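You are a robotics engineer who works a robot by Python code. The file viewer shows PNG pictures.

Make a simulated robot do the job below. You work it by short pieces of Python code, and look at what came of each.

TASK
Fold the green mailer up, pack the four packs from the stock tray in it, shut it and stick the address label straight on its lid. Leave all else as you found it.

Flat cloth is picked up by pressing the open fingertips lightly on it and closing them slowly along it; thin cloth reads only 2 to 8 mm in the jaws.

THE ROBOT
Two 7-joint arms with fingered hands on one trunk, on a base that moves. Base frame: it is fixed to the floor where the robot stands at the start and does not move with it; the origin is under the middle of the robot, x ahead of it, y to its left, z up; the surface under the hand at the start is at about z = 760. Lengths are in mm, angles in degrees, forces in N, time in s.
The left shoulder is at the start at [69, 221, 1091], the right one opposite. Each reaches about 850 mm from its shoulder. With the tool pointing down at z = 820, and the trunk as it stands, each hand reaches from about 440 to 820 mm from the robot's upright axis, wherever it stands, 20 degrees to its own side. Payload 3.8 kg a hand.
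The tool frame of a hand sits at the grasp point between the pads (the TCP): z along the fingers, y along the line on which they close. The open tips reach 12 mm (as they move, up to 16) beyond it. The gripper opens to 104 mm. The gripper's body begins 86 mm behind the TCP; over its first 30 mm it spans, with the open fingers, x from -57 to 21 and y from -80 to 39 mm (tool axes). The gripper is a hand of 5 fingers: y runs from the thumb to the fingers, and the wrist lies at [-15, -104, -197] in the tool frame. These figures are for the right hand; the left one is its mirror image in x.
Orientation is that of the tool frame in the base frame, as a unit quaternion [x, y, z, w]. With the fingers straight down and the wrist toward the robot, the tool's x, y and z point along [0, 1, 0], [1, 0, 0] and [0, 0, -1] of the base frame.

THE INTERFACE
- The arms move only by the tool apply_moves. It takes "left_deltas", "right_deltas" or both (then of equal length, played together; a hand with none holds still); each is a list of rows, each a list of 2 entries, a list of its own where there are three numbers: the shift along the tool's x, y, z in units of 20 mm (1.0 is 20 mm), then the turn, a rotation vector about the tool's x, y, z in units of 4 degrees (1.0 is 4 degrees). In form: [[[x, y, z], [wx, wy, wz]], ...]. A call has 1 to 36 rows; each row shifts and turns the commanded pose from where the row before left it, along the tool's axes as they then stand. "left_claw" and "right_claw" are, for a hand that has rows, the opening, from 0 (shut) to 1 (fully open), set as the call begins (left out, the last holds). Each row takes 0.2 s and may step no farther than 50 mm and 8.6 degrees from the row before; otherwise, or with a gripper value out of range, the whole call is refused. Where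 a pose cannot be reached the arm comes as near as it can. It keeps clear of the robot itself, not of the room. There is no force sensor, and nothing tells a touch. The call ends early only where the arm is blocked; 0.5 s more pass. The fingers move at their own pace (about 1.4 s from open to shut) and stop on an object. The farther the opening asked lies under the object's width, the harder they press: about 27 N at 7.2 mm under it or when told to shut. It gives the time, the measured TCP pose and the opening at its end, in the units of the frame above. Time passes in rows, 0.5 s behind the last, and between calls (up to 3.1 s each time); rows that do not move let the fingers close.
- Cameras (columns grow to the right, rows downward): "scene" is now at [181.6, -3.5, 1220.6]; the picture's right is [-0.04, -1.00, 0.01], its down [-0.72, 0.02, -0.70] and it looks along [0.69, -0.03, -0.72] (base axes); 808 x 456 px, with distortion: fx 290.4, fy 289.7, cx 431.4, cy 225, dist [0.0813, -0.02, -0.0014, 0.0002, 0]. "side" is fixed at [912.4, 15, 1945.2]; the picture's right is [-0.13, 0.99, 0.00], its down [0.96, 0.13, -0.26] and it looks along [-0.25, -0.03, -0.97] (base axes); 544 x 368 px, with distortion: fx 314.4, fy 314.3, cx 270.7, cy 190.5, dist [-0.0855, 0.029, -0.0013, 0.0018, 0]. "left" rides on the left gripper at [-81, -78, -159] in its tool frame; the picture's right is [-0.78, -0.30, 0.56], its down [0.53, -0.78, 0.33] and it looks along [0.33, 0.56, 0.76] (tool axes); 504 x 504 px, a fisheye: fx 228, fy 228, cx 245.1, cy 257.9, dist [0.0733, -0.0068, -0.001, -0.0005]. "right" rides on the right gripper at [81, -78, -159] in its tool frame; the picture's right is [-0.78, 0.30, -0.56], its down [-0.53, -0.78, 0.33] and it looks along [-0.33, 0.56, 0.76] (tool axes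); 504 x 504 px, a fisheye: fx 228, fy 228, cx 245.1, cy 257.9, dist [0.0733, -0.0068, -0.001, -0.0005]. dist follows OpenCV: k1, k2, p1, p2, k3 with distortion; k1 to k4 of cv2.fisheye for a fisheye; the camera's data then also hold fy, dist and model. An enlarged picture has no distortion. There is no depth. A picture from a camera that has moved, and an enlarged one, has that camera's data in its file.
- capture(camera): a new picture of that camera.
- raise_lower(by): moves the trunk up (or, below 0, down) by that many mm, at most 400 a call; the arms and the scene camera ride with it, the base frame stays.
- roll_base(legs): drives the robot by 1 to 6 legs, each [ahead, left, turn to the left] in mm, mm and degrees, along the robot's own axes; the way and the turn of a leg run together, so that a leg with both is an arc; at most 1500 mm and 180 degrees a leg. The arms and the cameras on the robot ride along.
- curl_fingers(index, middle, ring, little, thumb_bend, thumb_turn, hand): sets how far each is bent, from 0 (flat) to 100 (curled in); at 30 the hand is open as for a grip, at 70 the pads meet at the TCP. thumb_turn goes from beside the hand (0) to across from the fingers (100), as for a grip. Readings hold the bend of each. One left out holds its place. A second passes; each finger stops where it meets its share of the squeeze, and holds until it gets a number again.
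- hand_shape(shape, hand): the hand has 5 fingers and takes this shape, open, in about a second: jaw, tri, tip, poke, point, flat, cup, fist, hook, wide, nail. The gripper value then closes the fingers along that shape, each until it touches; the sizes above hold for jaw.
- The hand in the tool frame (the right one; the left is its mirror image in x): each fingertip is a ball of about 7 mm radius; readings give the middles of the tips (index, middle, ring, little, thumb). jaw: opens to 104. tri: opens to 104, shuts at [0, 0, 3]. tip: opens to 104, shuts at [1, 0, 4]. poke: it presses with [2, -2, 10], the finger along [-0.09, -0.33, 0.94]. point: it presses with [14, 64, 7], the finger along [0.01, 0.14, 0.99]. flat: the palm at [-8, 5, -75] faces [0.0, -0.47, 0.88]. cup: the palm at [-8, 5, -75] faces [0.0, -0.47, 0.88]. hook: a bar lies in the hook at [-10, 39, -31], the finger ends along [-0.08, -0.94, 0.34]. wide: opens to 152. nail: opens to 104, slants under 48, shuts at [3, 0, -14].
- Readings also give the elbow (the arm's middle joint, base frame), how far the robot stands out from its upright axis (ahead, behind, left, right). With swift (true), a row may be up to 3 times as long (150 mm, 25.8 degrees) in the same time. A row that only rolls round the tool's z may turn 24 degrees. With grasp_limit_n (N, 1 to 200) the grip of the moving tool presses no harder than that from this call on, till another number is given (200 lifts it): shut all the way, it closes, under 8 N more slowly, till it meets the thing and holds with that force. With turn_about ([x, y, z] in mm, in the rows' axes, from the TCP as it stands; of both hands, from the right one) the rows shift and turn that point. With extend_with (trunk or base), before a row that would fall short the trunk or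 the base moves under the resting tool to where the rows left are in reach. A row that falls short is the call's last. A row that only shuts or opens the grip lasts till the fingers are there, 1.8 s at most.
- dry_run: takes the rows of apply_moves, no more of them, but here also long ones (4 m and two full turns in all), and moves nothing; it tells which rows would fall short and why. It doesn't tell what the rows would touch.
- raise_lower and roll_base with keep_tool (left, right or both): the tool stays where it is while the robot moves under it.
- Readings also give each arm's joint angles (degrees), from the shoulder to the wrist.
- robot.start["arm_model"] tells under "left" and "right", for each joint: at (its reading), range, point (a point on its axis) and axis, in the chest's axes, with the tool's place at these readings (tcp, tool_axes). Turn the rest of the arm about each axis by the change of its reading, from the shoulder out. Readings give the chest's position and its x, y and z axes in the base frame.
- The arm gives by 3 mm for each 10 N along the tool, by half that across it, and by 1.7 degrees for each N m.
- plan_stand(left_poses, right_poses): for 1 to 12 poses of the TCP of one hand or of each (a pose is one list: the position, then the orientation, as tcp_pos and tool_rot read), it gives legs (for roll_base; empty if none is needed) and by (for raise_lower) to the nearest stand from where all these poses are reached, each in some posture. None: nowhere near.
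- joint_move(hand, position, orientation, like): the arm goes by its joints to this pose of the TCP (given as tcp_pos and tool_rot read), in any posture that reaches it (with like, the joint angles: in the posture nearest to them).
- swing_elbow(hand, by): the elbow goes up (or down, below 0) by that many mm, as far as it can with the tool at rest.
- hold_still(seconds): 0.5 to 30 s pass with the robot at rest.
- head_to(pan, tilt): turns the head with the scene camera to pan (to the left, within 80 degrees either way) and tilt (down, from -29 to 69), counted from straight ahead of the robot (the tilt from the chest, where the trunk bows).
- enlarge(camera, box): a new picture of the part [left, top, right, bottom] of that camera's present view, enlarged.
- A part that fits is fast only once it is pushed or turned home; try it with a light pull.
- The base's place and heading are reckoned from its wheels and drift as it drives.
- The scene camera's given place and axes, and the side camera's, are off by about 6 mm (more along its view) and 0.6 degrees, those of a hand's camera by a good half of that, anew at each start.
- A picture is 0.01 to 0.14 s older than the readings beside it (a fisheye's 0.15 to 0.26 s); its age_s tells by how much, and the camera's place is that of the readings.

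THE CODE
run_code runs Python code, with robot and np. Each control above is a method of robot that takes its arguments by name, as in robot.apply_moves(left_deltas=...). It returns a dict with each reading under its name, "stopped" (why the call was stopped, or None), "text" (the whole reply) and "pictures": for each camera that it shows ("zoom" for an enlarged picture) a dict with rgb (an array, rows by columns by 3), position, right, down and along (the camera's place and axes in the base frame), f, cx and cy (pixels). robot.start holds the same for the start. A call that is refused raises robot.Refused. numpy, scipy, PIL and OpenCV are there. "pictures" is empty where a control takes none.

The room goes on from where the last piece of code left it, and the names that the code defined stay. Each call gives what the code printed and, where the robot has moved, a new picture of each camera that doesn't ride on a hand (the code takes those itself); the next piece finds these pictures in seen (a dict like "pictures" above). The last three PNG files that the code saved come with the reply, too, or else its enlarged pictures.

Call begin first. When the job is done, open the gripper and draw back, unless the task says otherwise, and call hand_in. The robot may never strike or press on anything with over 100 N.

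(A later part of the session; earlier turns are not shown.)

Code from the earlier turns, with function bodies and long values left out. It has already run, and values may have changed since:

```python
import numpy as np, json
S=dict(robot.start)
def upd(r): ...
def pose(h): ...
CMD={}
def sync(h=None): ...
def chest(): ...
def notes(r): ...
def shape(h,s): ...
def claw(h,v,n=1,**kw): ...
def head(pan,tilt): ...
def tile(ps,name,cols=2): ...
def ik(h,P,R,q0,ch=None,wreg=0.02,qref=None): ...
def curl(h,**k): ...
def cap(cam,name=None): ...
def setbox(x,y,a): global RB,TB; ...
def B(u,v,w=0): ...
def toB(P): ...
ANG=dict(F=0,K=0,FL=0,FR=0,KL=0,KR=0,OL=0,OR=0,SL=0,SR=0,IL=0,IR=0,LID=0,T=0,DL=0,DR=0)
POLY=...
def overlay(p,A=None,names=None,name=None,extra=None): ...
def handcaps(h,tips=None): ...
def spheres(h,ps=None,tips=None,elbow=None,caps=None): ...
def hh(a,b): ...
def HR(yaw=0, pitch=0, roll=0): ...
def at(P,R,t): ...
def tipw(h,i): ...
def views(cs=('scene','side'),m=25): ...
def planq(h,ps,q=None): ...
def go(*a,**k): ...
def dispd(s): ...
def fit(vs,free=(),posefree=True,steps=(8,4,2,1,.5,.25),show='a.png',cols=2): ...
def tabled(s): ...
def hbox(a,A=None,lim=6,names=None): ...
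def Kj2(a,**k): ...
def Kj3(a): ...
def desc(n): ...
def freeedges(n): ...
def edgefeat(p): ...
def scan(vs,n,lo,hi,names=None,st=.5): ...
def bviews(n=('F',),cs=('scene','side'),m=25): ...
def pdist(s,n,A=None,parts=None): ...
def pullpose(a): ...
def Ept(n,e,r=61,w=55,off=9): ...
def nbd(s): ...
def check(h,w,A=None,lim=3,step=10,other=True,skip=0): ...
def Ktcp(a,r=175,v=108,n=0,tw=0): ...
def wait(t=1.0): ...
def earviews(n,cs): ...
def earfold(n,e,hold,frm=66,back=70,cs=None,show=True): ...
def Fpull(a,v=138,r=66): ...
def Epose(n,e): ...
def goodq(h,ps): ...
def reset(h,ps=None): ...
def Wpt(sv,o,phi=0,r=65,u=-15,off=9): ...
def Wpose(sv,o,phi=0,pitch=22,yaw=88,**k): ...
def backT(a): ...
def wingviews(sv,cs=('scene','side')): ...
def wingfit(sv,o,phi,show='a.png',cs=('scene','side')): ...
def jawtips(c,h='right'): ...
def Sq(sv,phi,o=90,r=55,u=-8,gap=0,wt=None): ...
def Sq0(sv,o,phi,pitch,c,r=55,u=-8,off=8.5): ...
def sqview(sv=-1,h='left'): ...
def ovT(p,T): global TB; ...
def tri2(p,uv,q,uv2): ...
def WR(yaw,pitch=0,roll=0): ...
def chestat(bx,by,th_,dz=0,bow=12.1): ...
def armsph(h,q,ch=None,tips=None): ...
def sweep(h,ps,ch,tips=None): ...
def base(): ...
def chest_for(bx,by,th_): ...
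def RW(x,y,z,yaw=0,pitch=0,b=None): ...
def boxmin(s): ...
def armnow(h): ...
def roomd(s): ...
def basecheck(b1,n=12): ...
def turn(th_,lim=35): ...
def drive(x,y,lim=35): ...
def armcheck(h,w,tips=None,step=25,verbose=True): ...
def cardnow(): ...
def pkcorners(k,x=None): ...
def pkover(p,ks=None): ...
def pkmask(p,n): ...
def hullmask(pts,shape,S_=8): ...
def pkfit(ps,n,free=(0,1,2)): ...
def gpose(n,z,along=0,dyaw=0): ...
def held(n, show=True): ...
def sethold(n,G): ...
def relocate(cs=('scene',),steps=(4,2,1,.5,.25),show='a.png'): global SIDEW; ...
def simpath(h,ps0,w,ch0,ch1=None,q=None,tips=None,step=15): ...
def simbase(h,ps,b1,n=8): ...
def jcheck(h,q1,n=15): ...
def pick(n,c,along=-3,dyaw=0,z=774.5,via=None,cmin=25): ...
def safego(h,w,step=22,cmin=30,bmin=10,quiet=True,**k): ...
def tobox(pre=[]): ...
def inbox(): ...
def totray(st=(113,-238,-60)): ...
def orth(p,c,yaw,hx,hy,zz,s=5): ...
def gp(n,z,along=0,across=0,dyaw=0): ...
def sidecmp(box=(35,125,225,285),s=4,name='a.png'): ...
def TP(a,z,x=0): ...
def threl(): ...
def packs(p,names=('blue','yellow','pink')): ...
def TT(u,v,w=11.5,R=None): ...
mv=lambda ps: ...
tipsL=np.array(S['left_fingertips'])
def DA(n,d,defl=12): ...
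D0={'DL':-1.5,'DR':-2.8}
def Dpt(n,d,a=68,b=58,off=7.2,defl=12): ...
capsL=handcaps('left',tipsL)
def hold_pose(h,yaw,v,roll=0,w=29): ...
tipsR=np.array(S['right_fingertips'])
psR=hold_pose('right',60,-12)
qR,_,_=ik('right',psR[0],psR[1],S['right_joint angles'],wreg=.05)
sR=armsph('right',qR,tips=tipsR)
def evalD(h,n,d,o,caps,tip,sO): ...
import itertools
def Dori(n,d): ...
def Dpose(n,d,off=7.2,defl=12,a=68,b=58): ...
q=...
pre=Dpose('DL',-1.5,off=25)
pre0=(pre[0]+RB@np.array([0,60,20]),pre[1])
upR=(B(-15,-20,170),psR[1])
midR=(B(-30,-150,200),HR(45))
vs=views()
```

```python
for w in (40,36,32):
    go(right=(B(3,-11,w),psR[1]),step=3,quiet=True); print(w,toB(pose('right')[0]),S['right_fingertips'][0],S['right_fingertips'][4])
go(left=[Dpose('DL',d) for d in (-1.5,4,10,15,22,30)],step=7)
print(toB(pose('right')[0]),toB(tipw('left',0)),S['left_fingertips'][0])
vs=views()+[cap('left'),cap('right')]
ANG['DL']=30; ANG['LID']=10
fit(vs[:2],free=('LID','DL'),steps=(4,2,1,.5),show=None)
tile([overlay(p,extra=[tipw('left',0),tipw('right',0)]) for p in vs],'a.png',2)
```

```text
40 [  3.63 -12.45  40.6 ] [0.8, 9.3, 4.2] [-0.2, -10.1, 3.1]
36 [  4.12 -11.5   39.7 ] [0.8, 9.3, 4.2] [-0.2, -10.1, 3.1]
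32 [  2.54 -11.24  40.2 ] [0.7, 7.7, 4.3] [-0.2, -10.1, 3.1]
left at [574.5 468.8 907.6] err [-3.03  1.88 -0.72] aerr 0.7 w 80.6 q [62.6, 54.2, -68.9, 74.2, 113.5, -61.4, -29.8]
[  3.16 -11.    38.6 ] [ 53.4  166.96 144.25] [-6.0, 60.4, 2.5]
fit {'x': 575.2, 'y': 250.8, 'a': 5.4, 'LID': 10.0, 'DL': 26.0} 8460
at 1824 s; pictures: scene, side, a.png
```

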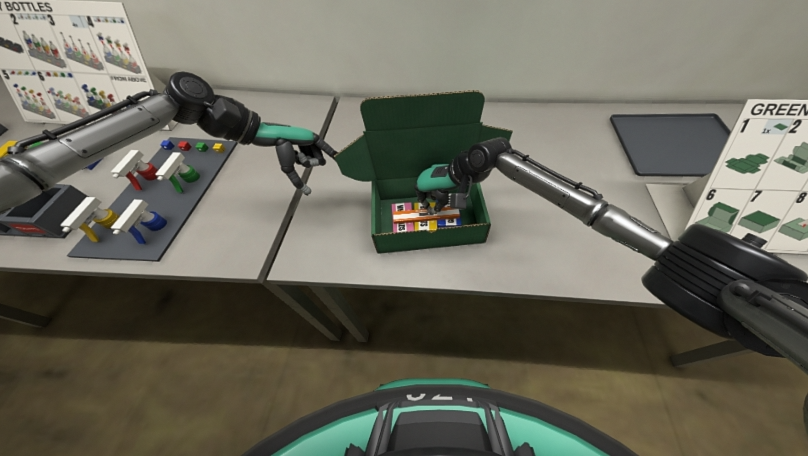

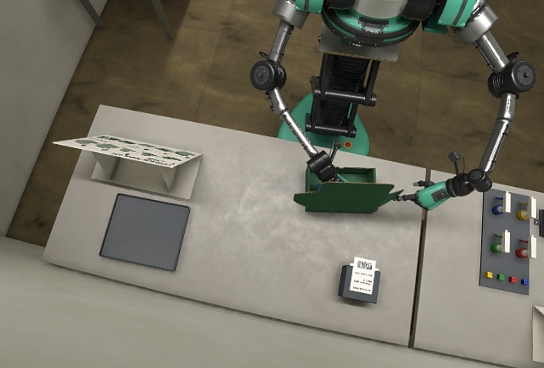

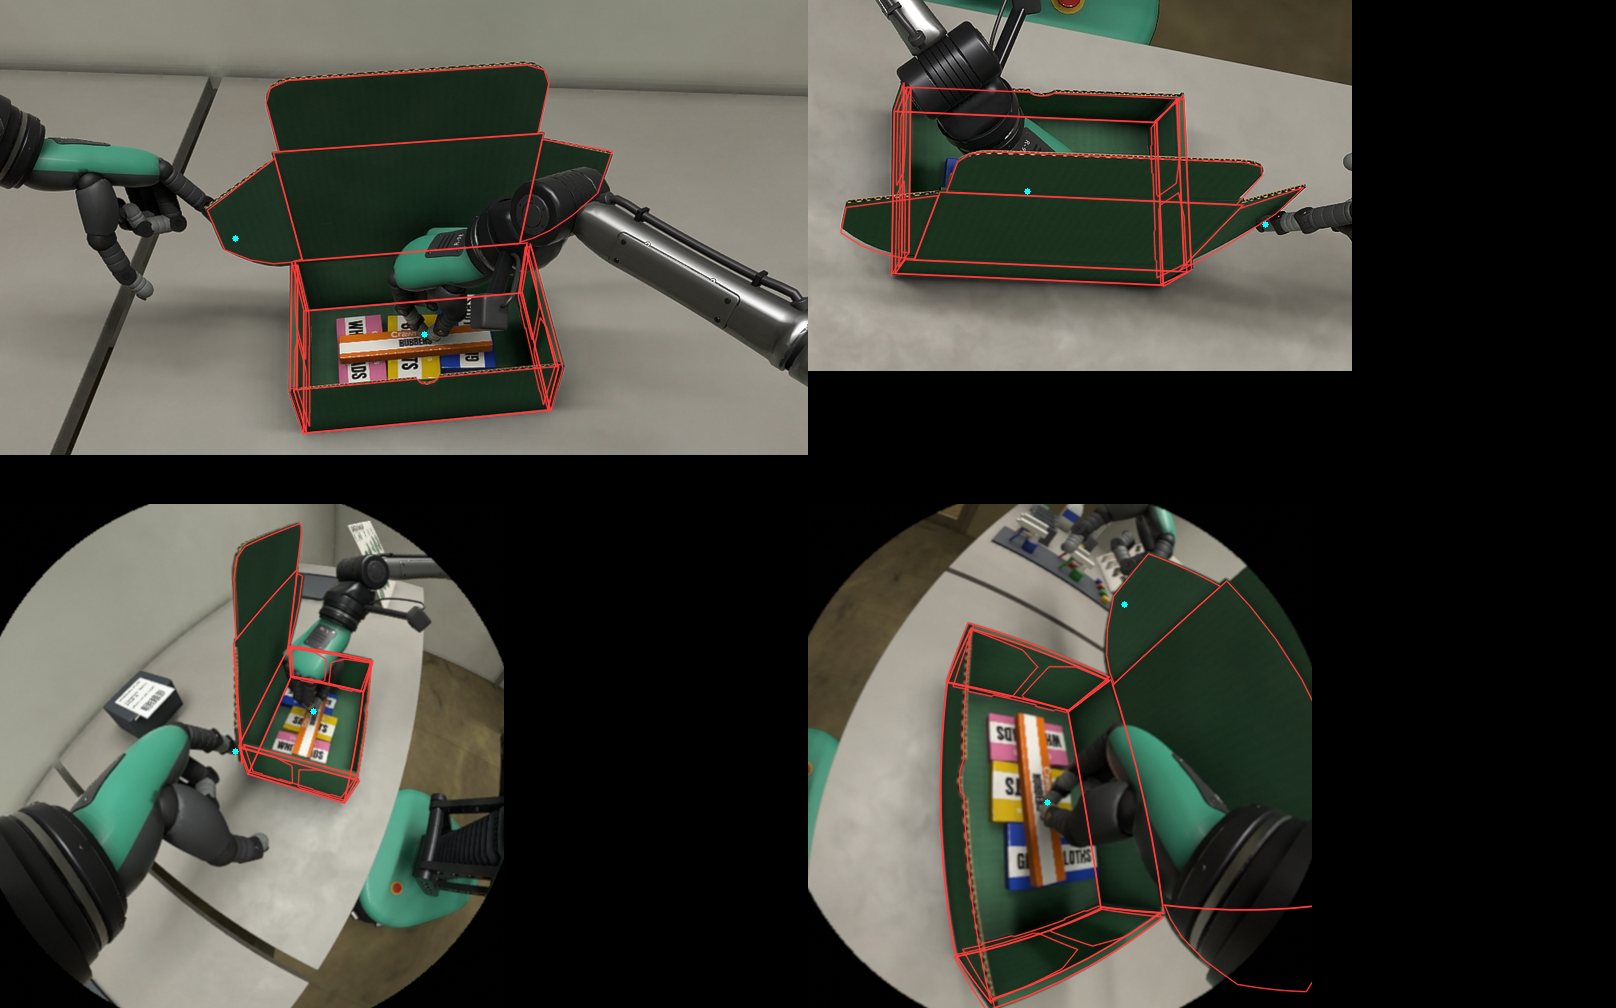

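```python
def dlook(n,d,lid=None,cams=('left','right'),sc=.66):
    vs=views()+[cap(c) for c in cams]
    ANG[n]=d
    if lid is not None: ANG['LID']=lid
    fit(vs[:2],free=('LID',n),steps=(4,2,1,.5),show=None)
    scan(vs[:2],n,ANG[n]-15,ANG[n]+15)
    tile([overlay(p,names=['B','F','K','LID','T','DL','DR'],extra=[tipw('left',0),tipw('right',0)]) for p in vs],'a.png',2)
go(left=[Dpose('DL',d) for d in range(38,95,8)],step=8)
print(toB(pose('right')[0]),toB(tipw('left',0)),S['left_fingertips'][0])
dlook('DL',90,2)
```

```text
left at [549.9 411.1 913.7] err [-3.31  0.06  2.05] aerr 0.4 w 76.4 q [62.8, 62.5, -75.1, 100.7, 91.4, -41.0, -5.2]
[  4.89 -11.06  39.1 ] [ 29.05 120.3  153.73] [-2.2, 57.1, 2.5]
fit {'x': 573.7, 'y': 249.8, 'a': 6.4, 'LID': 4.5, 'DL': 93.5} 10722
scan DL 92.0 [(92.0, 0.1), (96.5, 0.09)]
at 1827 s; pictures: scene, side, a.png
```

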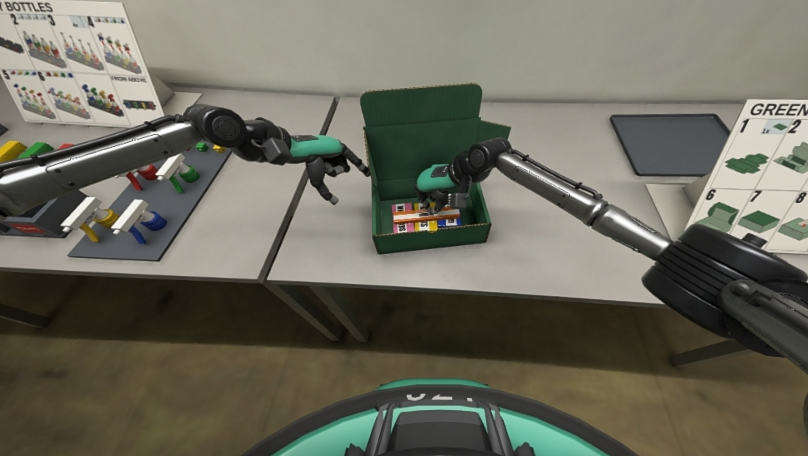

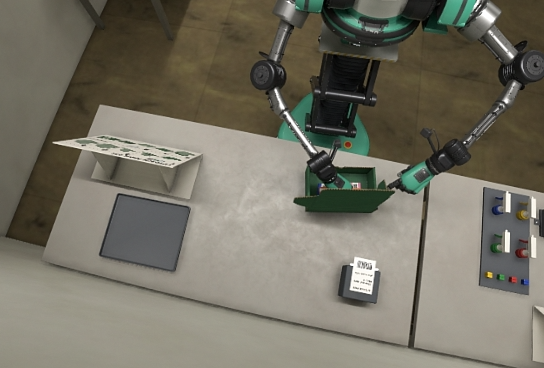

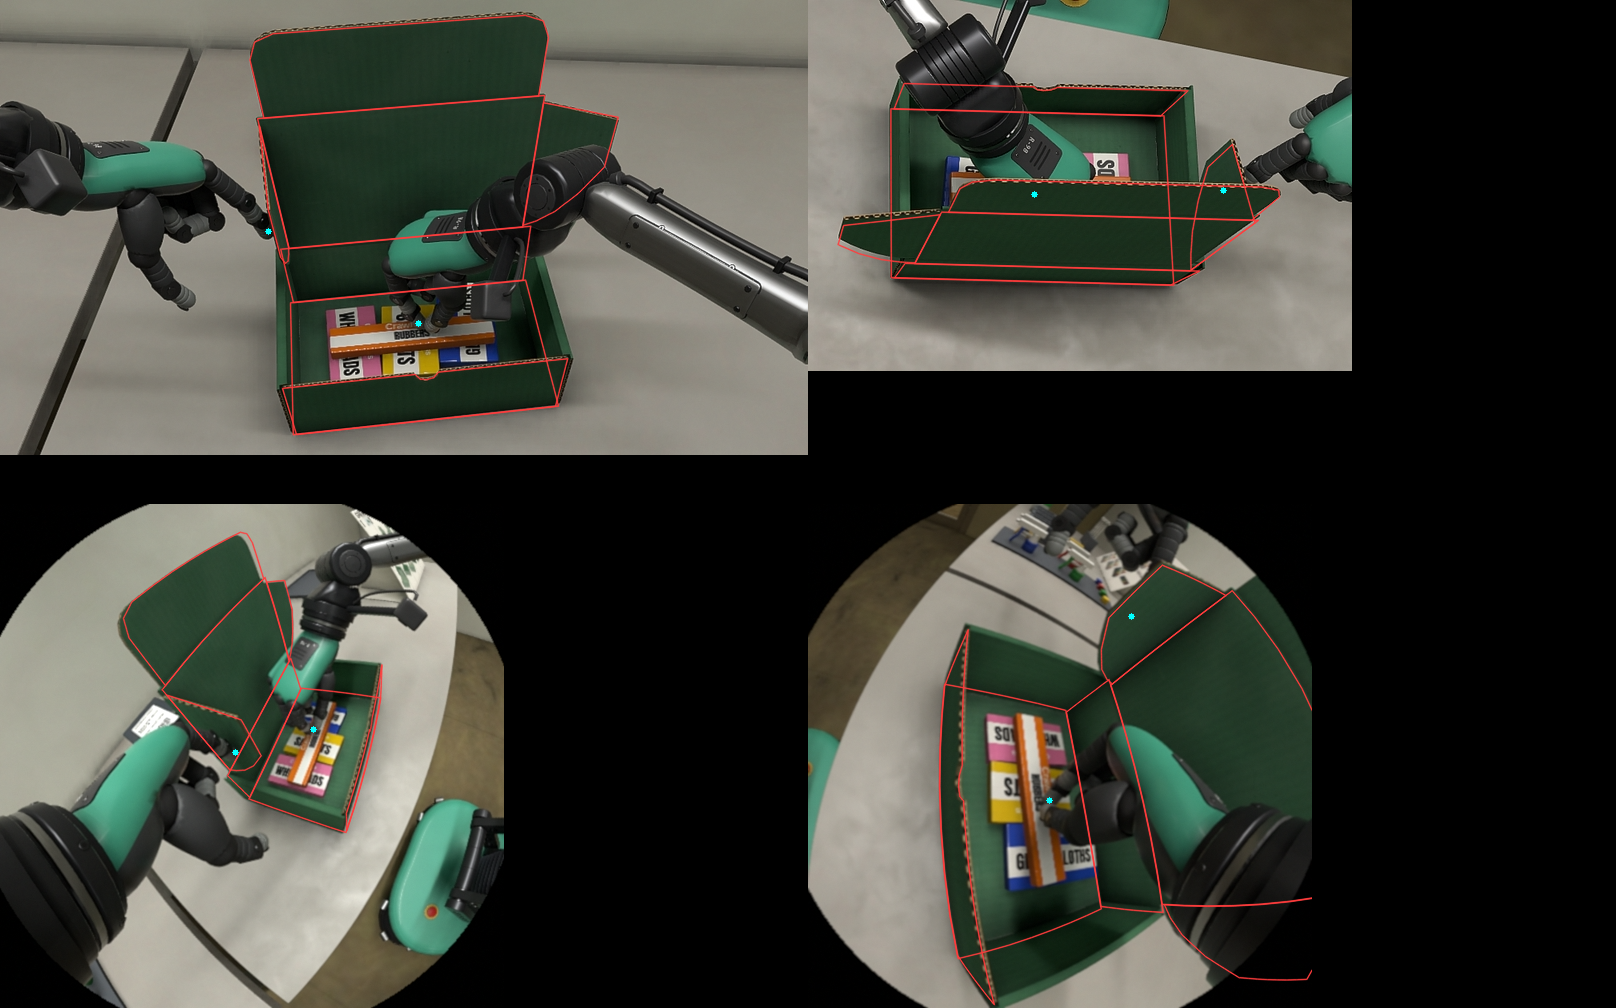

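```python
LID0=3.
go(left=[Dpose('DL',d,defl=8) for d in (100,108,115,122)],step=8)
print(toB(pose('right')[0]),toB(tipw('left',0)),S['left_fingertips'][0])
dlook('DL',120,0); import shutil; shutil.copy('a.png','b.png')
wait(8)
go(left=[Dpose('DL',d,defl=0) for d in (115,108,100,92,84,76)],step=8,quiet=True)
dlook('DL',90,2)
```

```text
left at [550.  380.8 910.3] err [-3.94  0.68  0.92] aerr 0.5 w 78.7 q [62.9, 60.8, -77.2, 107.4, 69.3, -38.3, 15.8]
[  6.43 -10.02  38.7 ] [ 29.57  87.45 153.1 ] [-8.3, 59.0, 2.8]
fit {'x': 574.2, 'y': 249.8, 'a': 6.4, 'LID': 2.0, 'DL': 129.0} 11902
scan DL 129.0 [(129.5, 0.3), (143.5, 0.02)]
fit {'x': 573.7, 'y': 249.3, 'a': 6.2, 'LID': 1.5, 'DL': 98.0} 11591
scan DL 96.0 [(96.0, 0.13), (102.5, 0.05)]
at 1840 s; pictures: scene, side, b.png, a.png
```

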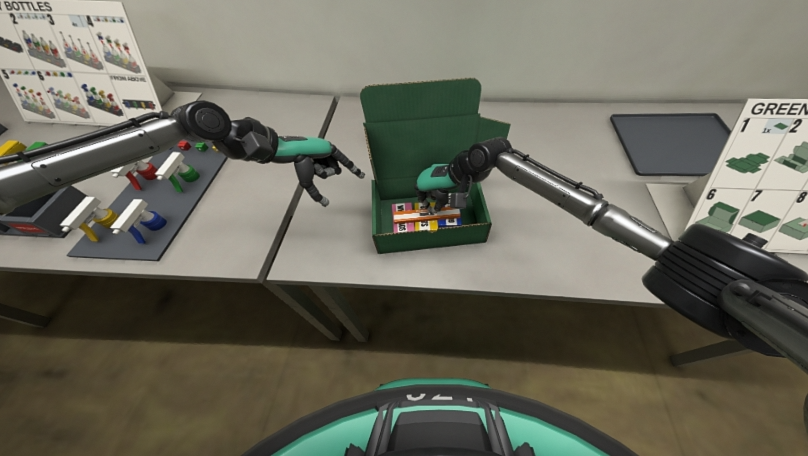

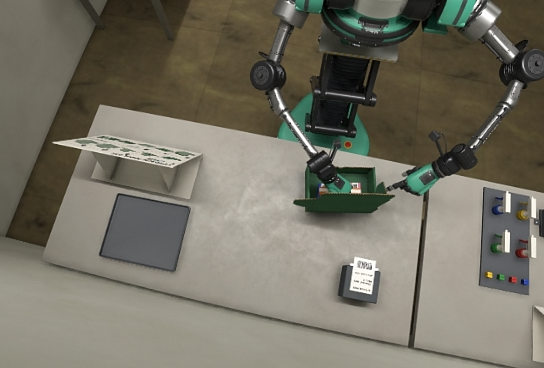

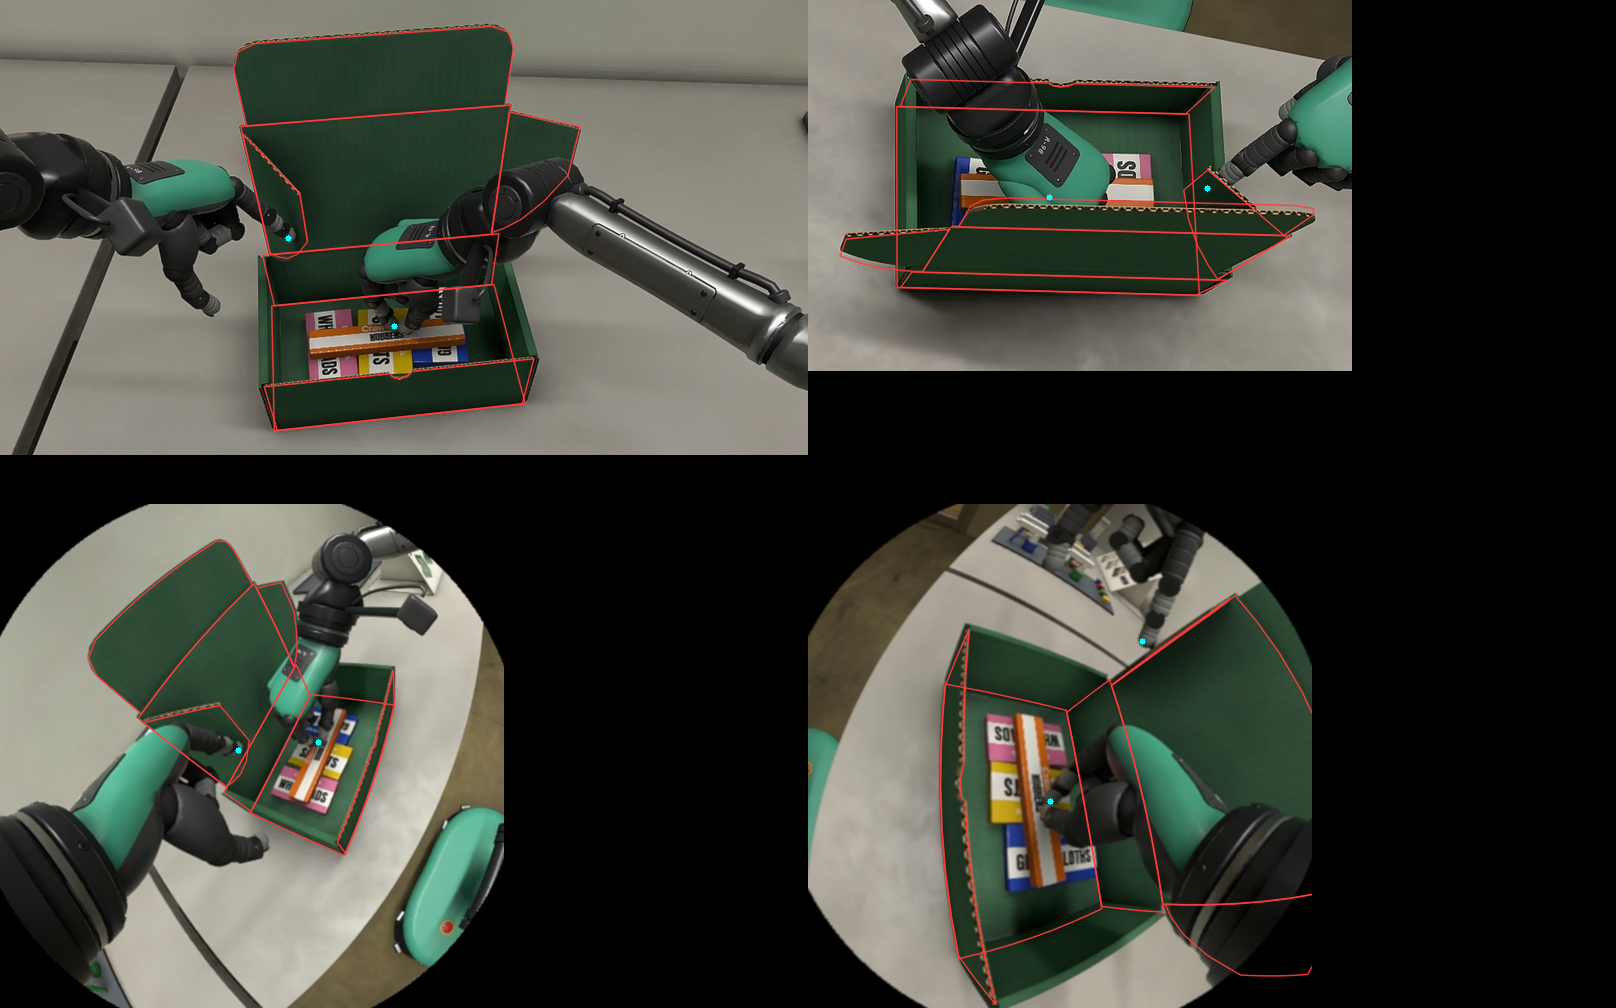

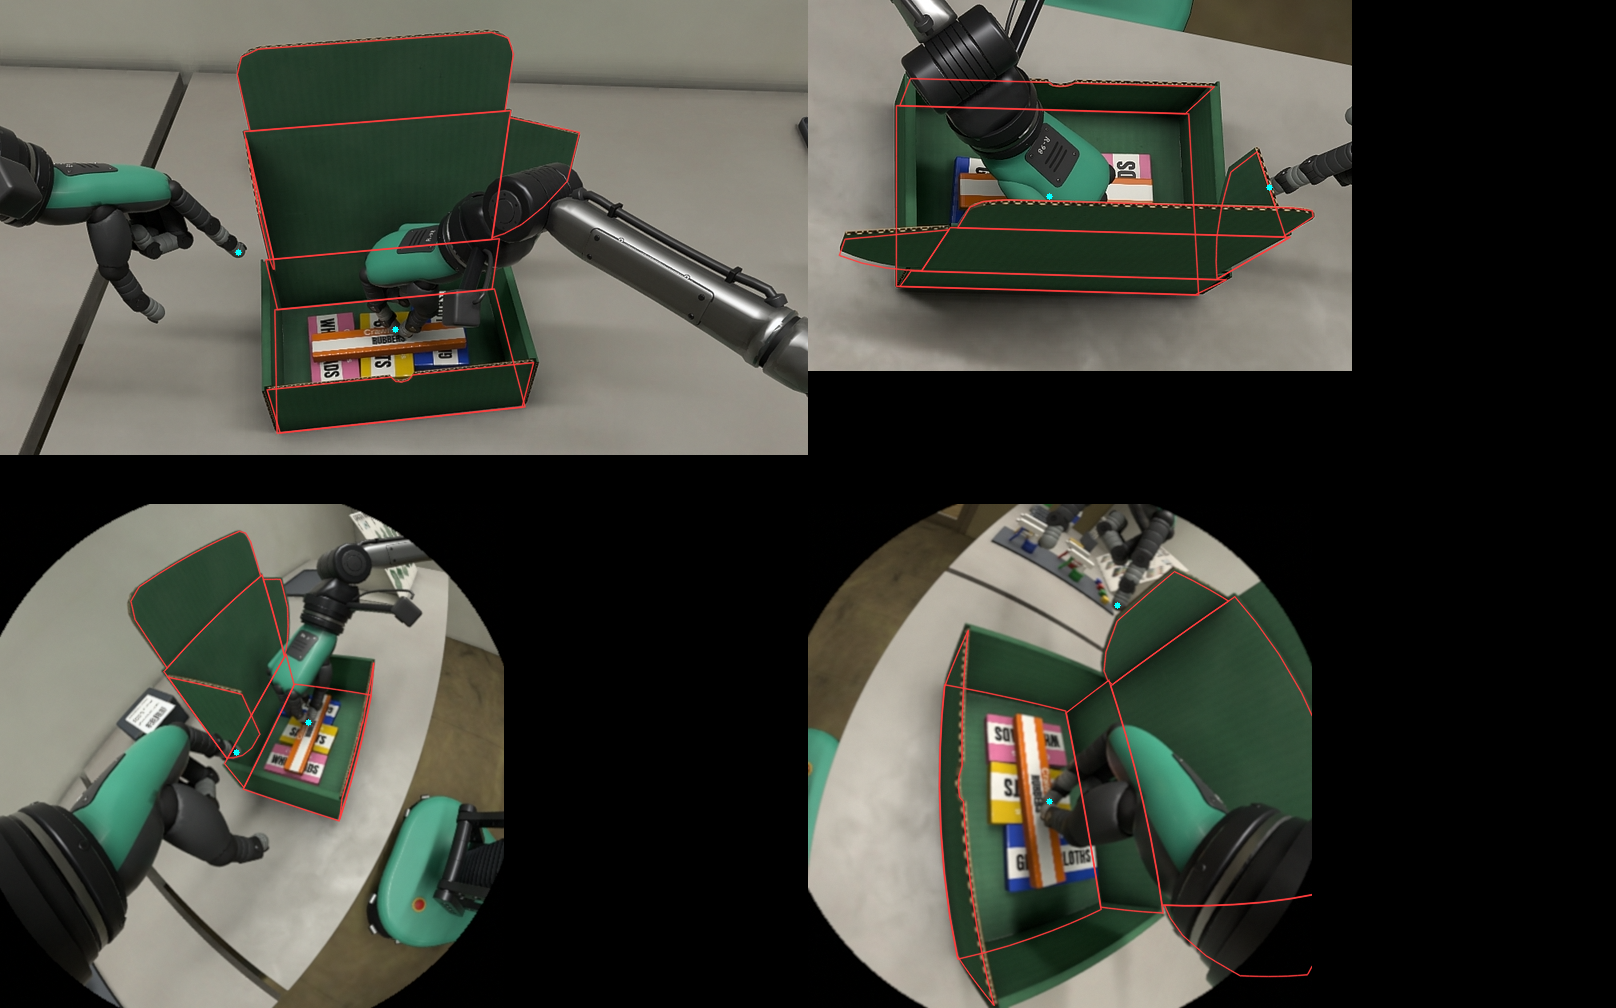

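```python
p,R=CMD['left']; wl=[(p+RB@np.array([-30,50,25]),R),(B(-70,230,190),HR(-45))]
check('left',wl,lim=10); print(simpath('left',CMD['left'],wl,chest()))
go(left=wl,step=20,quiet=True)
go(right=(B(3,-11,55),psR[1]),step=5,quiet=True)
wr=[(B(-15,-15,130),psR[1]),(B(-55,-60,170),HR(50)),(B(-60,-240,190),HR(45))]
check('right',wr,lim=10); print(simpath('right',CMD['right'],wr,chest()))
go(right=wr,step=22,quiet=True)
shape('right','point'); curl('right',index=30,thumb_bend=50,thumb_turn=100)
shape('left','tip'); claw('left',0.04,3,grasp_limit_n=200); wait(2)
print(S['left_fingertips'],S['right_fingertips'],S['right_bend'])
vs=views(); fit(vs,free=('LID','DL','DR','T'),steps=(2,1,.5,.25),show=None); scan(vs,'DL',80,110)
tile([overlay(p,names=['B','F','K','LID','T','DL','DR']) for p in vs],'a.png',2)
```

```text
check left hands 109.7 room 220.6 ikerr 0.0
(array([ 64.02,  82.14, -74.58, 124.47,  75.12, -44.07,   6.24]), 0.0, 706.6, 20)
check right hands 159.4 room 198.5 ikerr 0.0
(array([ 43.16,  63.59, -43.44, 104.88,  84.16, -59.88, -23.11]), 0.0, 262.7, 35)
[[-1.1, 9.4, 4.5], [8.7, -4.2, -47.3], [25.2, -7.5, -56.5], [36.7, -7.7, -61.3], [0.0, -10.3, 2.4]] [[6.4, 57.4, 2.5], [-9.8, -7.1, -56.9], [-24.8, -9.4, -62.6], [-37.4, -9.4, -67.0], [0.5, -34.0, 3.3]] [31.0, 100.0, 100.0, 100.0, 49.0, 100.0]
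fit {'x': 574.2, 'y': 249.3, 'a': 6.6, 'LID': 2.0, 'DL': 97.2, 'DR': 1.0, 'T': 0.0} 21825
scan DL 96.5 [(96.0, 0.14), (102.5, 0.05)]
at 1856 s; pictures: scene, side, a.png
```

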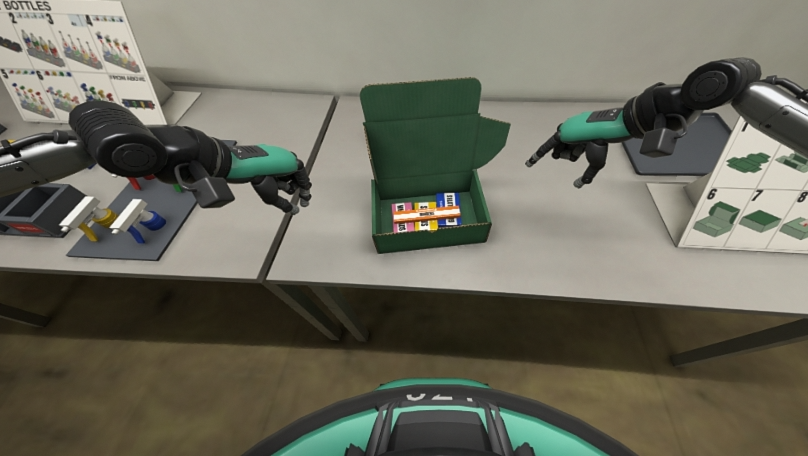

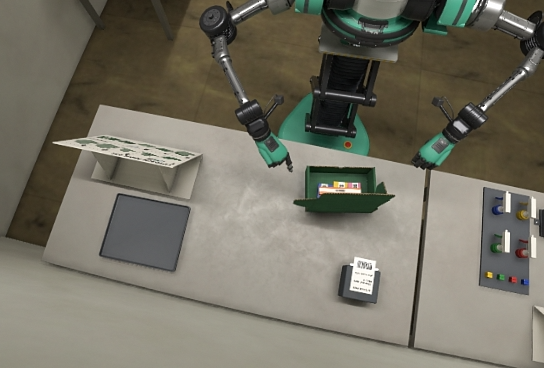

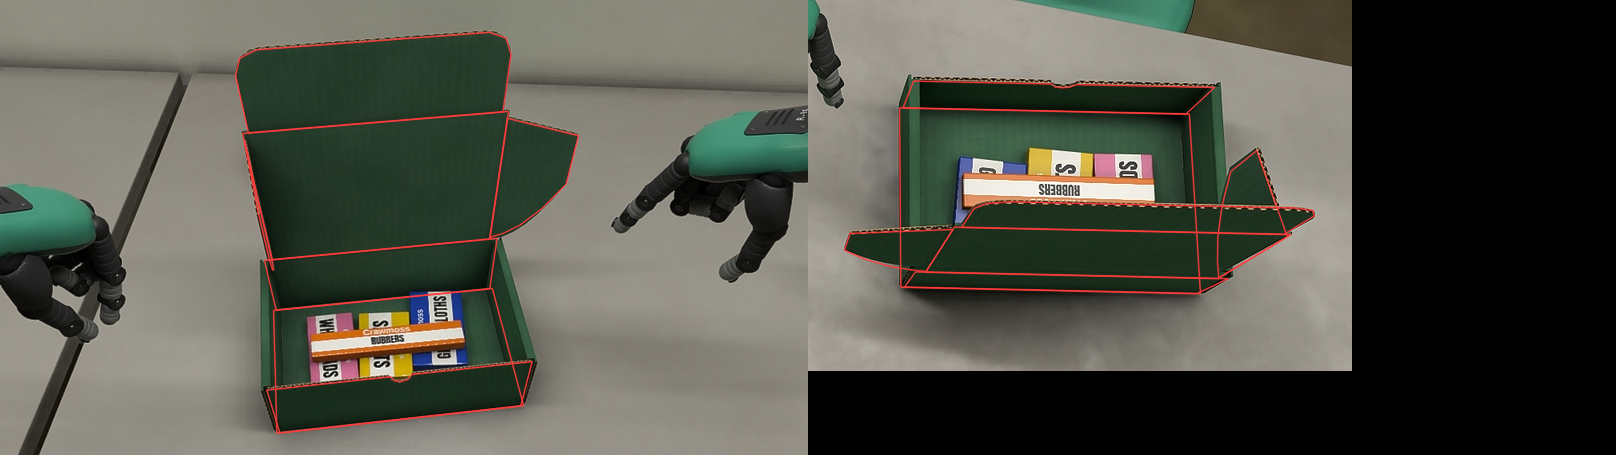

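```python
tipsL=np.array(S['left_fingertips']); tipsR=np.array(S['right_fingertips']); LID0=2.; D0['DR']=0.
for yawL,vL in[(-30,0),(-40,0),(-50,0),(-60,0),(-45,-12)]:
    ps=hold_pose('left',yawL,vL); q,e1,e2=ik('left',ps[0],ps[1],S['left_joint angles'],wreg=.05)
    s=armsph('left',q,tips=tipsL); print(yawL,vL,np.round(q),round(e1,1),roomd(s),hbox(s,DA('DR',15),lim=30),'|',hbox(s,DA('DR',125),lim=30))
psL=hold_pose('left',-45,0); qL,_,_=ik('left',psL[0],psL[1],S['left_joint angles'],wreg=.05); sL=armsph('left',qL,tips=tipsL)
q=None
for d in (0,15,30,60,90,122):
    ps=Dpose('DR',d); q,el,e=planq('right',ps,q); s=armsph('right',q,tips=tipsR)
    print(d,np.round(toB(Dpt('DR',d))),np.round(q),round(e,1),roomd(s),hh(s,sL),hbox(s,DA('DR',d),lim=10))
pre=Dpose('DR',0,off=25); pre0=(pre[0]+RB@np.array([0,-55,20]),pre[1])
print(simpath('right',CMD['right'],[pre0,pre],chest())); check('right',[pre0,pre],lim=12); armcheck('right',[pre0,pre])
wl=[(B(-75,120,170),psL[1]),(B(-60,10,150),psL[1]),(B(-15,0,120),psL[1]),(B(2.5,0,70),psL[1]),(B(2.5,0,46),psL[1])]
print(simpath('left',CMD['left'],wl,chest())); check('left',wl,lim=20)
```

```text
-30 0 [ 54.  27. -78.  87.  30. -53.  47.] 0.1 {'card': 508.1, 'box': 25, 'disp': 197.3, 'nb': 216.1, 'table': 29.1} B:idx2 25, B:th2 26, LID:lit0 23, LID:palm 24, LID:ring0 24, table:idx2 29 | B:idx2 25, B:th2 26, table:idx2 29
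-40 0 [ 56.  29. -79.  86.  38. -47.  33.] 0.1 {'card': 528.4, 'box': 25, 'disp': 193.2, 'nb': 216.2, 'table': 29.1} B:idx2 25, B:th2 26, LID:lit0 19, LID:palm 19, LID:ring0 23, DL:wrist 20, table:idx2 29 | B:idx2 25, B:th2 26, table:idx2 29
-50 0 [ 59.  29. -82.  83.  50. -42.  18.] 0.1 {'card': 531.0, 'box': 22, 'disp': 190.6, 'nb': 219.4, 'table': 29.1} B:idx2 25, B:th2 26, LID:palm 15, LID:lit0 16, LID:ring0 23, DL:wrist 9, DL:fore 29, table:idx2 29 | B:idx2 25, B:th2 26, LID:palm 28, LID:lit0 28, DL:wrist 27, table:idx2 29
-60 0 [ 61.  29. -84.  80.  64. -39.  -1.] 0.1 {'card': 528.5, 'box': 8, 'disp': 188.4, 'nb': 223.9, 'table': 29.1} B:idx2 25, B:th2 26, K:lit0 29, K:lit1 29, LID:palm 12, LID:lit0 14, LID:ring0 24, DL:wrist -3, DL:fore 18, DL:brk 25, table:idx2 29 | B:idx2 25, B:th2 26, K:lit0 29, K:lit1 29, LID:palm 25, LID:lit0 26, LID:lit1 29, DL:wrist 15, DL:fore 28, table:idx2 29
-45 -12 [ 58.  27. -81.  83.  43. -44.  27.] 0.1 {'card': 520.4, 'box': 25, 'disp': 192.3, 'nb': 220.9, 'table': 29.1} B:idx2 25, B:th2 26, LID:palm 17, LID:lit0 17, LID:ring0 23, DL:wrist 24, table:idx2 29 | B:idx2 25, B:th2 26, LID:lit0 29, LID:palm 29, table:idx2 29
0 [  91. -173.  148.] [ 76.  15. -46.  11.  90. -87. -58.] 17.6 {'card': 200.5, 'box': -9, 'disp': 252.6, 'nb': 648.4, 'table': 145.7} (140.4, 'idx2', 'idx0') DR:idx1 -9, DR:idx2 -6, DR:idx0 -6
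15 [  62. -173.  145.] [ 70.  20. -45.  23.  91. -88. -55.] 0.1 {'card': 189.3, 'box': 4, 'disp': 264.4, 'nb': 653.9, 'table': 138.8} (138.2, 'idx2', 'idx0') DR:idx2 0, DR:idx1 7
30 [  49. -170.  143.] [ 61.  29. -44.  46.  92. -84. -46.] 0.1 {'card': 190.4, 'box': 17, 'disp': 271.2, 'nb': 651.7, 'table': 136.2} (131.1, 'idx2', 'idx0') DR:idx2 0, DR:idx1 7
60 [  30. -152.  143.] [ 51.  37. -42.  68.  91. -76. -37.] 0.0 {'card': 211.9, 'box': 31, 'disp': 273.6, 'nb': 636.0, 'table': 132.9} (110.5, 'idx2', 'idx0') DR:idx2 0, DR:idx1 7
90 [  25. -124.  148.] [ 45.  41. -42.  83.  85. -67. -27.] 0.0 {'card': 254.2, 'box': 34, 'disp': 262.9, 'nb': 609.2, 'table': 134.9} (84.1, 'idx2', 'palm') DR:idx2 0, DR:idx1 6
122 [ 34. -92. 152.] [ 43.  41. -43.  92.  74. -59. -17.] 0.0 {'card': 295.1, 'box': 34, 'disp': 240.4, 'nb': 576.5, 'table': 135.0} (56.5, 'idx2', 'idx0') DR:idx2 0, DR:idx1 7
(array([ 76.79,  14.28, -49.35,  10.94,  92.7 , -84.55, -58.29]), 33.3, 168.9, 9)
check right hands 397.8 room 166.4 ikerr 26.1
armcheck {'card': 168.9, 'box': -4, 'disp': 244.1, 'nb': 645.6, 'table': 147.7} ik 33.3 [ 77.  14. -49.  11.  92. -85. -58.]
(array([ 58.64,  29.69, -81.45,  85.65,  44.44, -44.36,  26.77]), 0.0, 532.2, 19)
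check left hands 154.2 room 192.5 ikerr 0.0
at 1856 s; pictures: none, as the robot has not moved
```

```python
go(left=(B(-40,260,250),HR(-45)),right=(B(-50,-250,250),HR(45)),step=20,quiet=True)
print(chest())
r=upd(robot.raise_lower(by=-100)); print(r['stopped'],notes(r)); sync()
print(chest()); print(toB(pose('left')[0]),toB(pose('right')[0]),S['left_joint angles'],S['right_joint angles'])
q=None
for d in (0,15,30,60,90,122):
    ps=Dpose('DR',d); q,el,e=planq('right',ps,q); s=armsph('right',q,tips=tipsR)
    print(d,np.round(q),round(e,1),roomd(s))
print(simpath('right',CMD['right'],[pre0,pre],chest()))
```

```text
(array([  44.3,  242. , 1234.6]), array([[ 1.  ,  0.01,  0.06],
       [-0.01,  1.  , -0.  ],
       [-0.06, -0.  ,  1.  ]]))
None []
(array([  73.8,  241.5, 1133.7]), array([[ 0.99,  0.01,  0.16],
       [-0.01,  1.  , -0.  ],
       [-0.16,  0.  ,  0.99]]))
[-42.22 262.27 151.4 ] [ -50.39 -252.72  152.9 ] [48.5, 89.8, -42.2, 125.9, 89.6, -50.4, -2.0] [42.6, 61.6, -24.5, 109.8, 84.2, -73.6, -21.4]
0 [  81.   21.  -35.   32.   83. -100.  -43.] 0.3 {'card': 196.1, 'box': 1, 'disp': 243.5, 'nb': 650.3, 'table': 141.4}
15 [ 69.  30. -32.  57.  86. -98. -33.] 0.0 {'card': 185.6, 'box': 4, 'disp': 264.4, 'nb': 653.9, 'table': 138.8}
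30 [ 63.  34. -30.  68.  87. -95. -29.] 0.0 {'card': 188.6, 'box': 17, 'disp': 271.3, 'nb': 651.7, 'table': 136.2}
60 [ 54.  38. -27.  84.  86. -89. -23.] 0.0 {'card': 211.2, 'box': 31, 'disp': 273.6, 'nb': 636.0, 'table': 132.9}
90 [ 49.  40. -26.  97.  80. -83. -16.] 0.0 {'card': 246.7, 'box': 34, 'disp': 262.9, 'nb': 609.2, 'table': 134.9}
122 [ 48.  39. -28. 105.  70. -77.  -9.] 0.0 {'card': 256.5, 'box': 34, 'disp': 240.4, 'nb': 576.5, 'table': 135.0}
(array([ 90.74,  14.21, -39.95,  10.94,  83.45, -97.67, -52.27]), 13.2, 161.3, 9)
at 1859 s; pictures: scene, side
```

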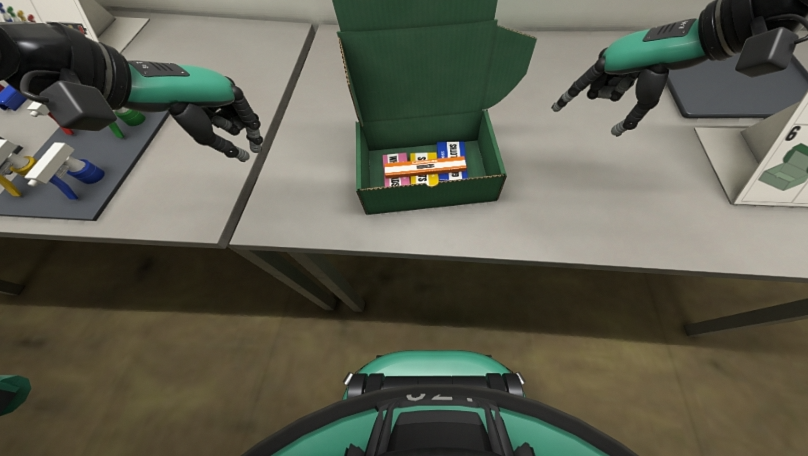

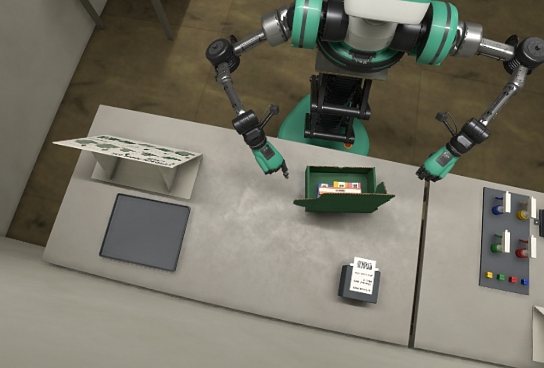

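```python
capsR=handcaps('right',tipsR)
for o in [(40,-5,25),(35,-5,30),(40,0,30),(30,-10,25),(45,0,25),(35,0,35),(25,-5,35),(45,5,30)]:
    own,oth,hd,ps=evalD('right','DR',0,o,capsR,tipsR[0],sL); own2=evalD('right','DR',12,o,capsR,tipsR[0],sL)[0]
    pp=at(Dpt('DR',0,off=20),HR(*o),tipsR[0]); q,el,e=planq('right',pp); print(o,own,own2,np.round(q),round(e,1))
print(simpath('left',CMD['left'],wl,chest())); check('left',wl,lim=20)
```

```text
(40, -5, 25) 0.7 4.6 [ 72.  29. -35.  54.  84. -91. -27.] 0.1
(35, -5, 30) 0.8 4.9 [ 70.  30. -34.  56.  86. -90. -21.] 0.1
(40, 0, 30) 0.3 4.5 [ 69.  30. -32.  54.  88. -89. -27.] 0.1
(30, -10, 25) 0.7 4.6 [ 71.  31. -36.  61.  81. -90. -14.] 0.1
(45, 0, 25) 0.2 4.3 [ 71.  29. -34.  53.  86. -90. -33.] 0.1
(35, 0, 35) 0.2 4.5 [ 66.  31. -31.  57.  91. -87. -21.] 0.1
(25, -5, 35) -0.2 4.0 [ 64.  34. -32.  65.  88. -84.  -9.] 0.1
(45, 5, 30) -0.1 4.2 [ 68.  29. -31.  52.  91. -89. -33.] 0.1
(array([ 60.56,  33.83, -65.26, 103.71,  44.36, -63.65,  25.45]), 0.0, 532.2, 10)
check left hands 166.4 room 140.7 ikerr 0.0
at 1859 s; pictures: none, as the robot has not moved
```

```python
def Dori(n,d):
    sv=1 if n=='DL' else -1
    return HR(sv*np.interp(d,[0,60,122],[-40,-45,-42]),np.interp(d,[0,60,122],[-5,0,5]),sv*np.interp(d,[0,60,122],[-25,-20,-8]))
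pre=Dpose('DR',0,off=22); pre0=(pre[0]+RB@np.array([-5,-55,15]),pre[1])
print(simpath('right',CMD['right'],[pre0,pre],chest())); check('right',[pre0,pre],lim=12)
wl=[(B(-62,150,160),psL[1]),(B(-55,20,150),psL[1]),(B(-15,0,120),psL[1]),(B(2.5,0,70),psL[1])]
print(simpath('left',CMD['left'],wl,chest())); check('left',wl,lim=20)
head(0,40)
go(left=wl,step=20,quiet=True); go(left=(B(2.5,0,46),psL[1]),step=8)
go(right=[pre0,pre],step=20)
print(toB(pose('left')[0]),toB(tipw('right',0)),toB(Dpt('DR',0,off=22)))
vs=views(); 
tile([overlay(p,names=['B','F','K','LID','T','DL','DR'],extra=[tipw('left',0),tipw('right',0)]) for p in vs]+[cap('left'),cap('right')],'a.png',2)
```

```text
(array([ 73.16,  29.11, -36.71,  53.32,  84.79, -90.68, -27.15]), 0.0, 158.8, 20)
check right hands 422.1 room 151.3 ikerr 0.0
(array([ 62.01,  33.82, -63.45, 105.3 ,  46.09, -66.74,  25.36]), 0.0, 532.2, 12)
check left hands 166.4 room 140.4 ikerr 0.0
left at [575.2 248.1 804.1] err [-1.48 -1.54 -2.9 ] aerr 0.3 w 3.1 q [56.7, 32.5, -60.8, 104.2, 42.7, -65.9, 22.9]
right at [668.1  43.4 910.9] err [ 1.15  1.22 -1.73] aerr 0.3 w 77.9 q [72.8, 28.7, -35.7, 53.3, 84.1, -91.2, -27.0]
[ 1.06  0.43 44.9 ] [ 107.41 -171.95  145.7 ] [ 106.1  -173.    147.55]
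at 1868 s; pictures: scene, side, a.png
```

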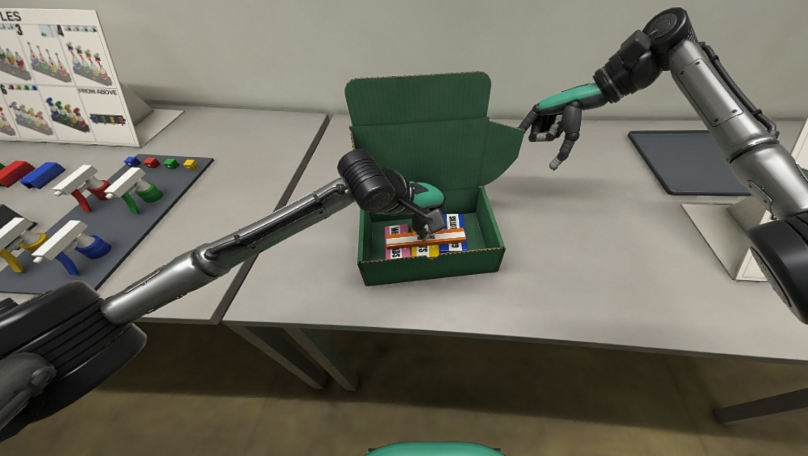

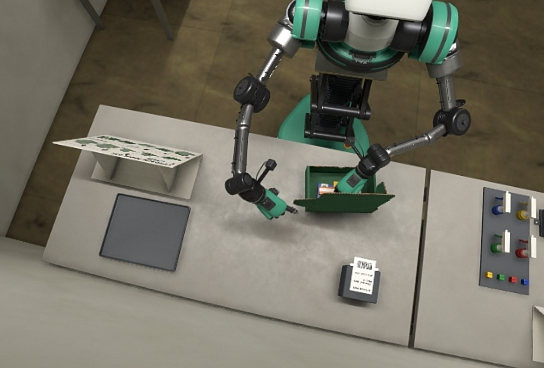

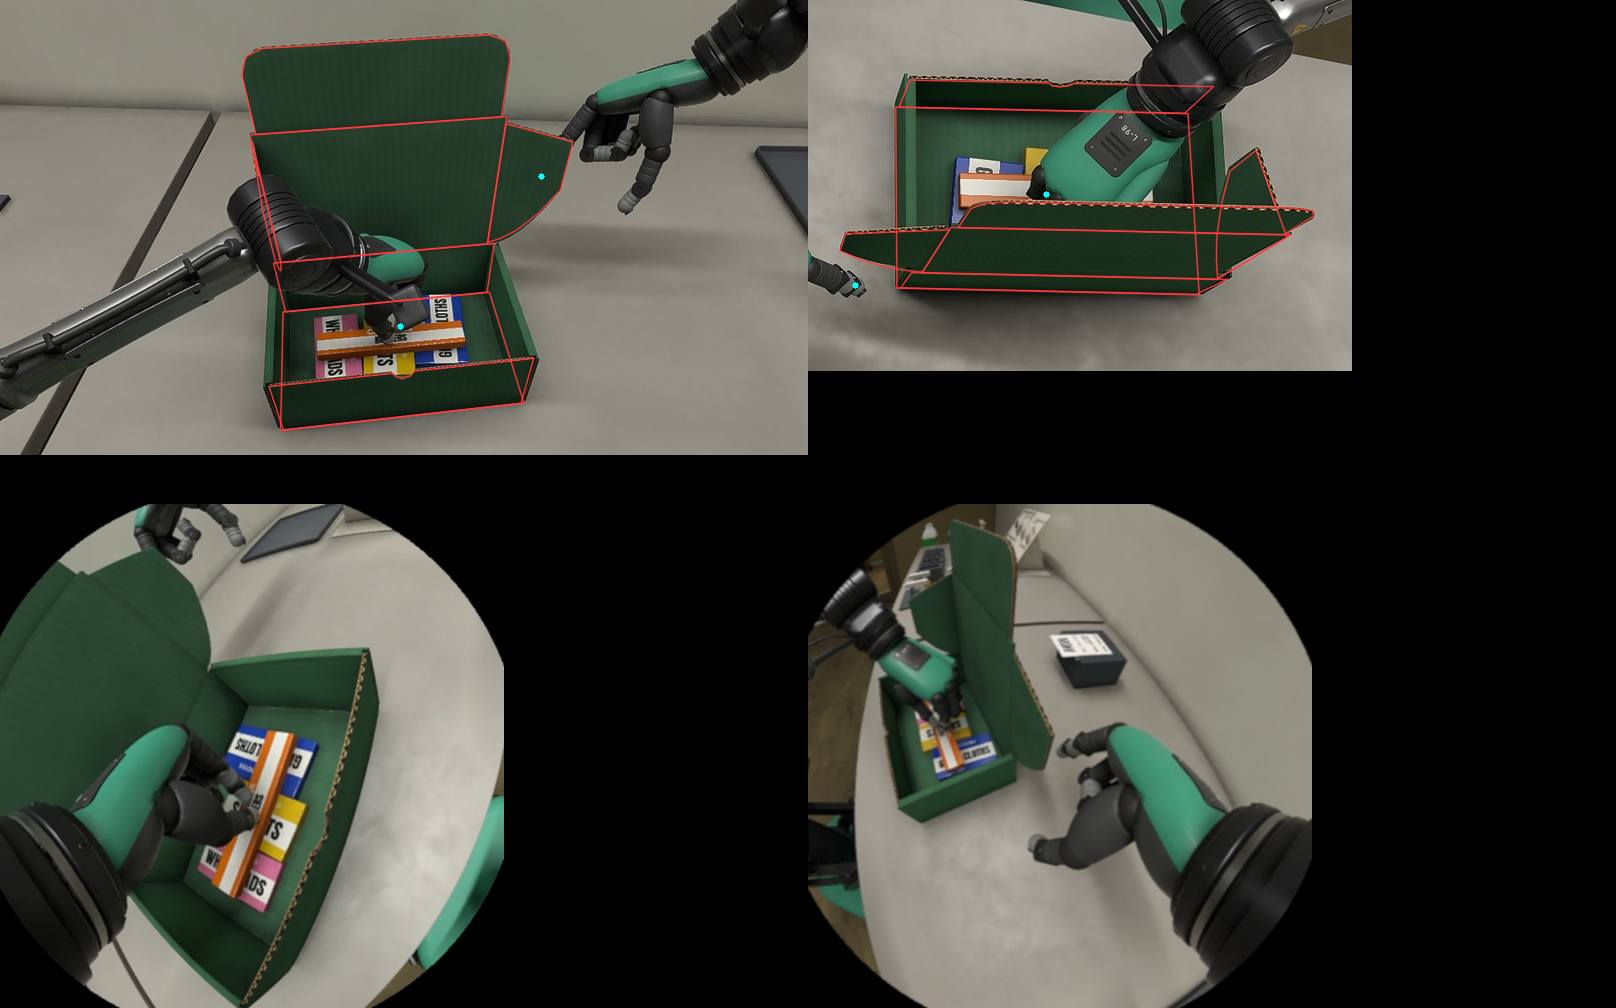

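```python
for w in (42,38,34):
    go(left=(B(3.5,0,w),psL[1]),step=3,quiet=True); print(w,toB(pose('left')[0]),S['left_fingertips'][0],S['left_fingertips'][4])
go(right=[Dpose('DR',d) for d in (0,5,10,15,22,30)],step=7)
print(toB(pose('left')[0]),toB(tipw('right',0)),S['right_fingertips'][0])
dlook('DR',28,11); shutil.copy('a.png','b.png')
if abs(ANG['DR']-28)<8 and ANG['LID']<17:
    go(right=[Dpose('DR',d) for d in range(38,95,8)],step=8)
    print(toB(pose('left')[0]),toB(tipw('right',0)),S['right_fingertips'][0])
    dlook('DR',92,4)
```

```text
42 [ 2.27 -0.41 39.9 ] [-1.1, 9.4, 4.5] [0.0, -10.3, 2.4]
38 [ 1.85 -0.57 41.2 ] [-1.1, 9.4, 4.5] [0.0, -10.3, 2.4]
34 [ 2.19 -1.11 40.7 ] [-2.0, 7.6, 4.2] [0.0, -10.3, 2.4]
right at [610.   38.5 904.2] err [-1.1   0.32 -1.76] aerr 0.3 w 80.2 q [59.7, 40.0, -32.2, 77.8, 88.2, -87.7, -20.7]
[ 2.61 -0.96 39.  ] [  49.5  -167.15  141.26] [7.2, 59.7, 2.5]
fit {'x': 574.2, 'y': 248.8, 'a': 6.4, 'LID': 12.0, 'DR': 25.5} 5757
scan DR 31.0 [(40.0, 0.01), (31.0, 0.07)]
right at [580.4  85.7 908.2] err [0.37 0.78 0.21] aerr 0.4 w 76.5 q [50.6, 44.5, -30.8, 99.7, 81.6, -77.4, -11.7]
[ 2.56 -0.54 38.8 ] [  19.56 -115.38  148.83] [13.1, 55.3, 4.1]
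fit {'x': 573.2, 'y': 249.3, 'a': 6.4, 'LID': 7.0, 'DR': 101.5} 7420
scan DR 101.0 [(100.0, 0.06), (101.0, 0.19)]
at 1876 s; pictures: scene, side, b.png, a.png
```

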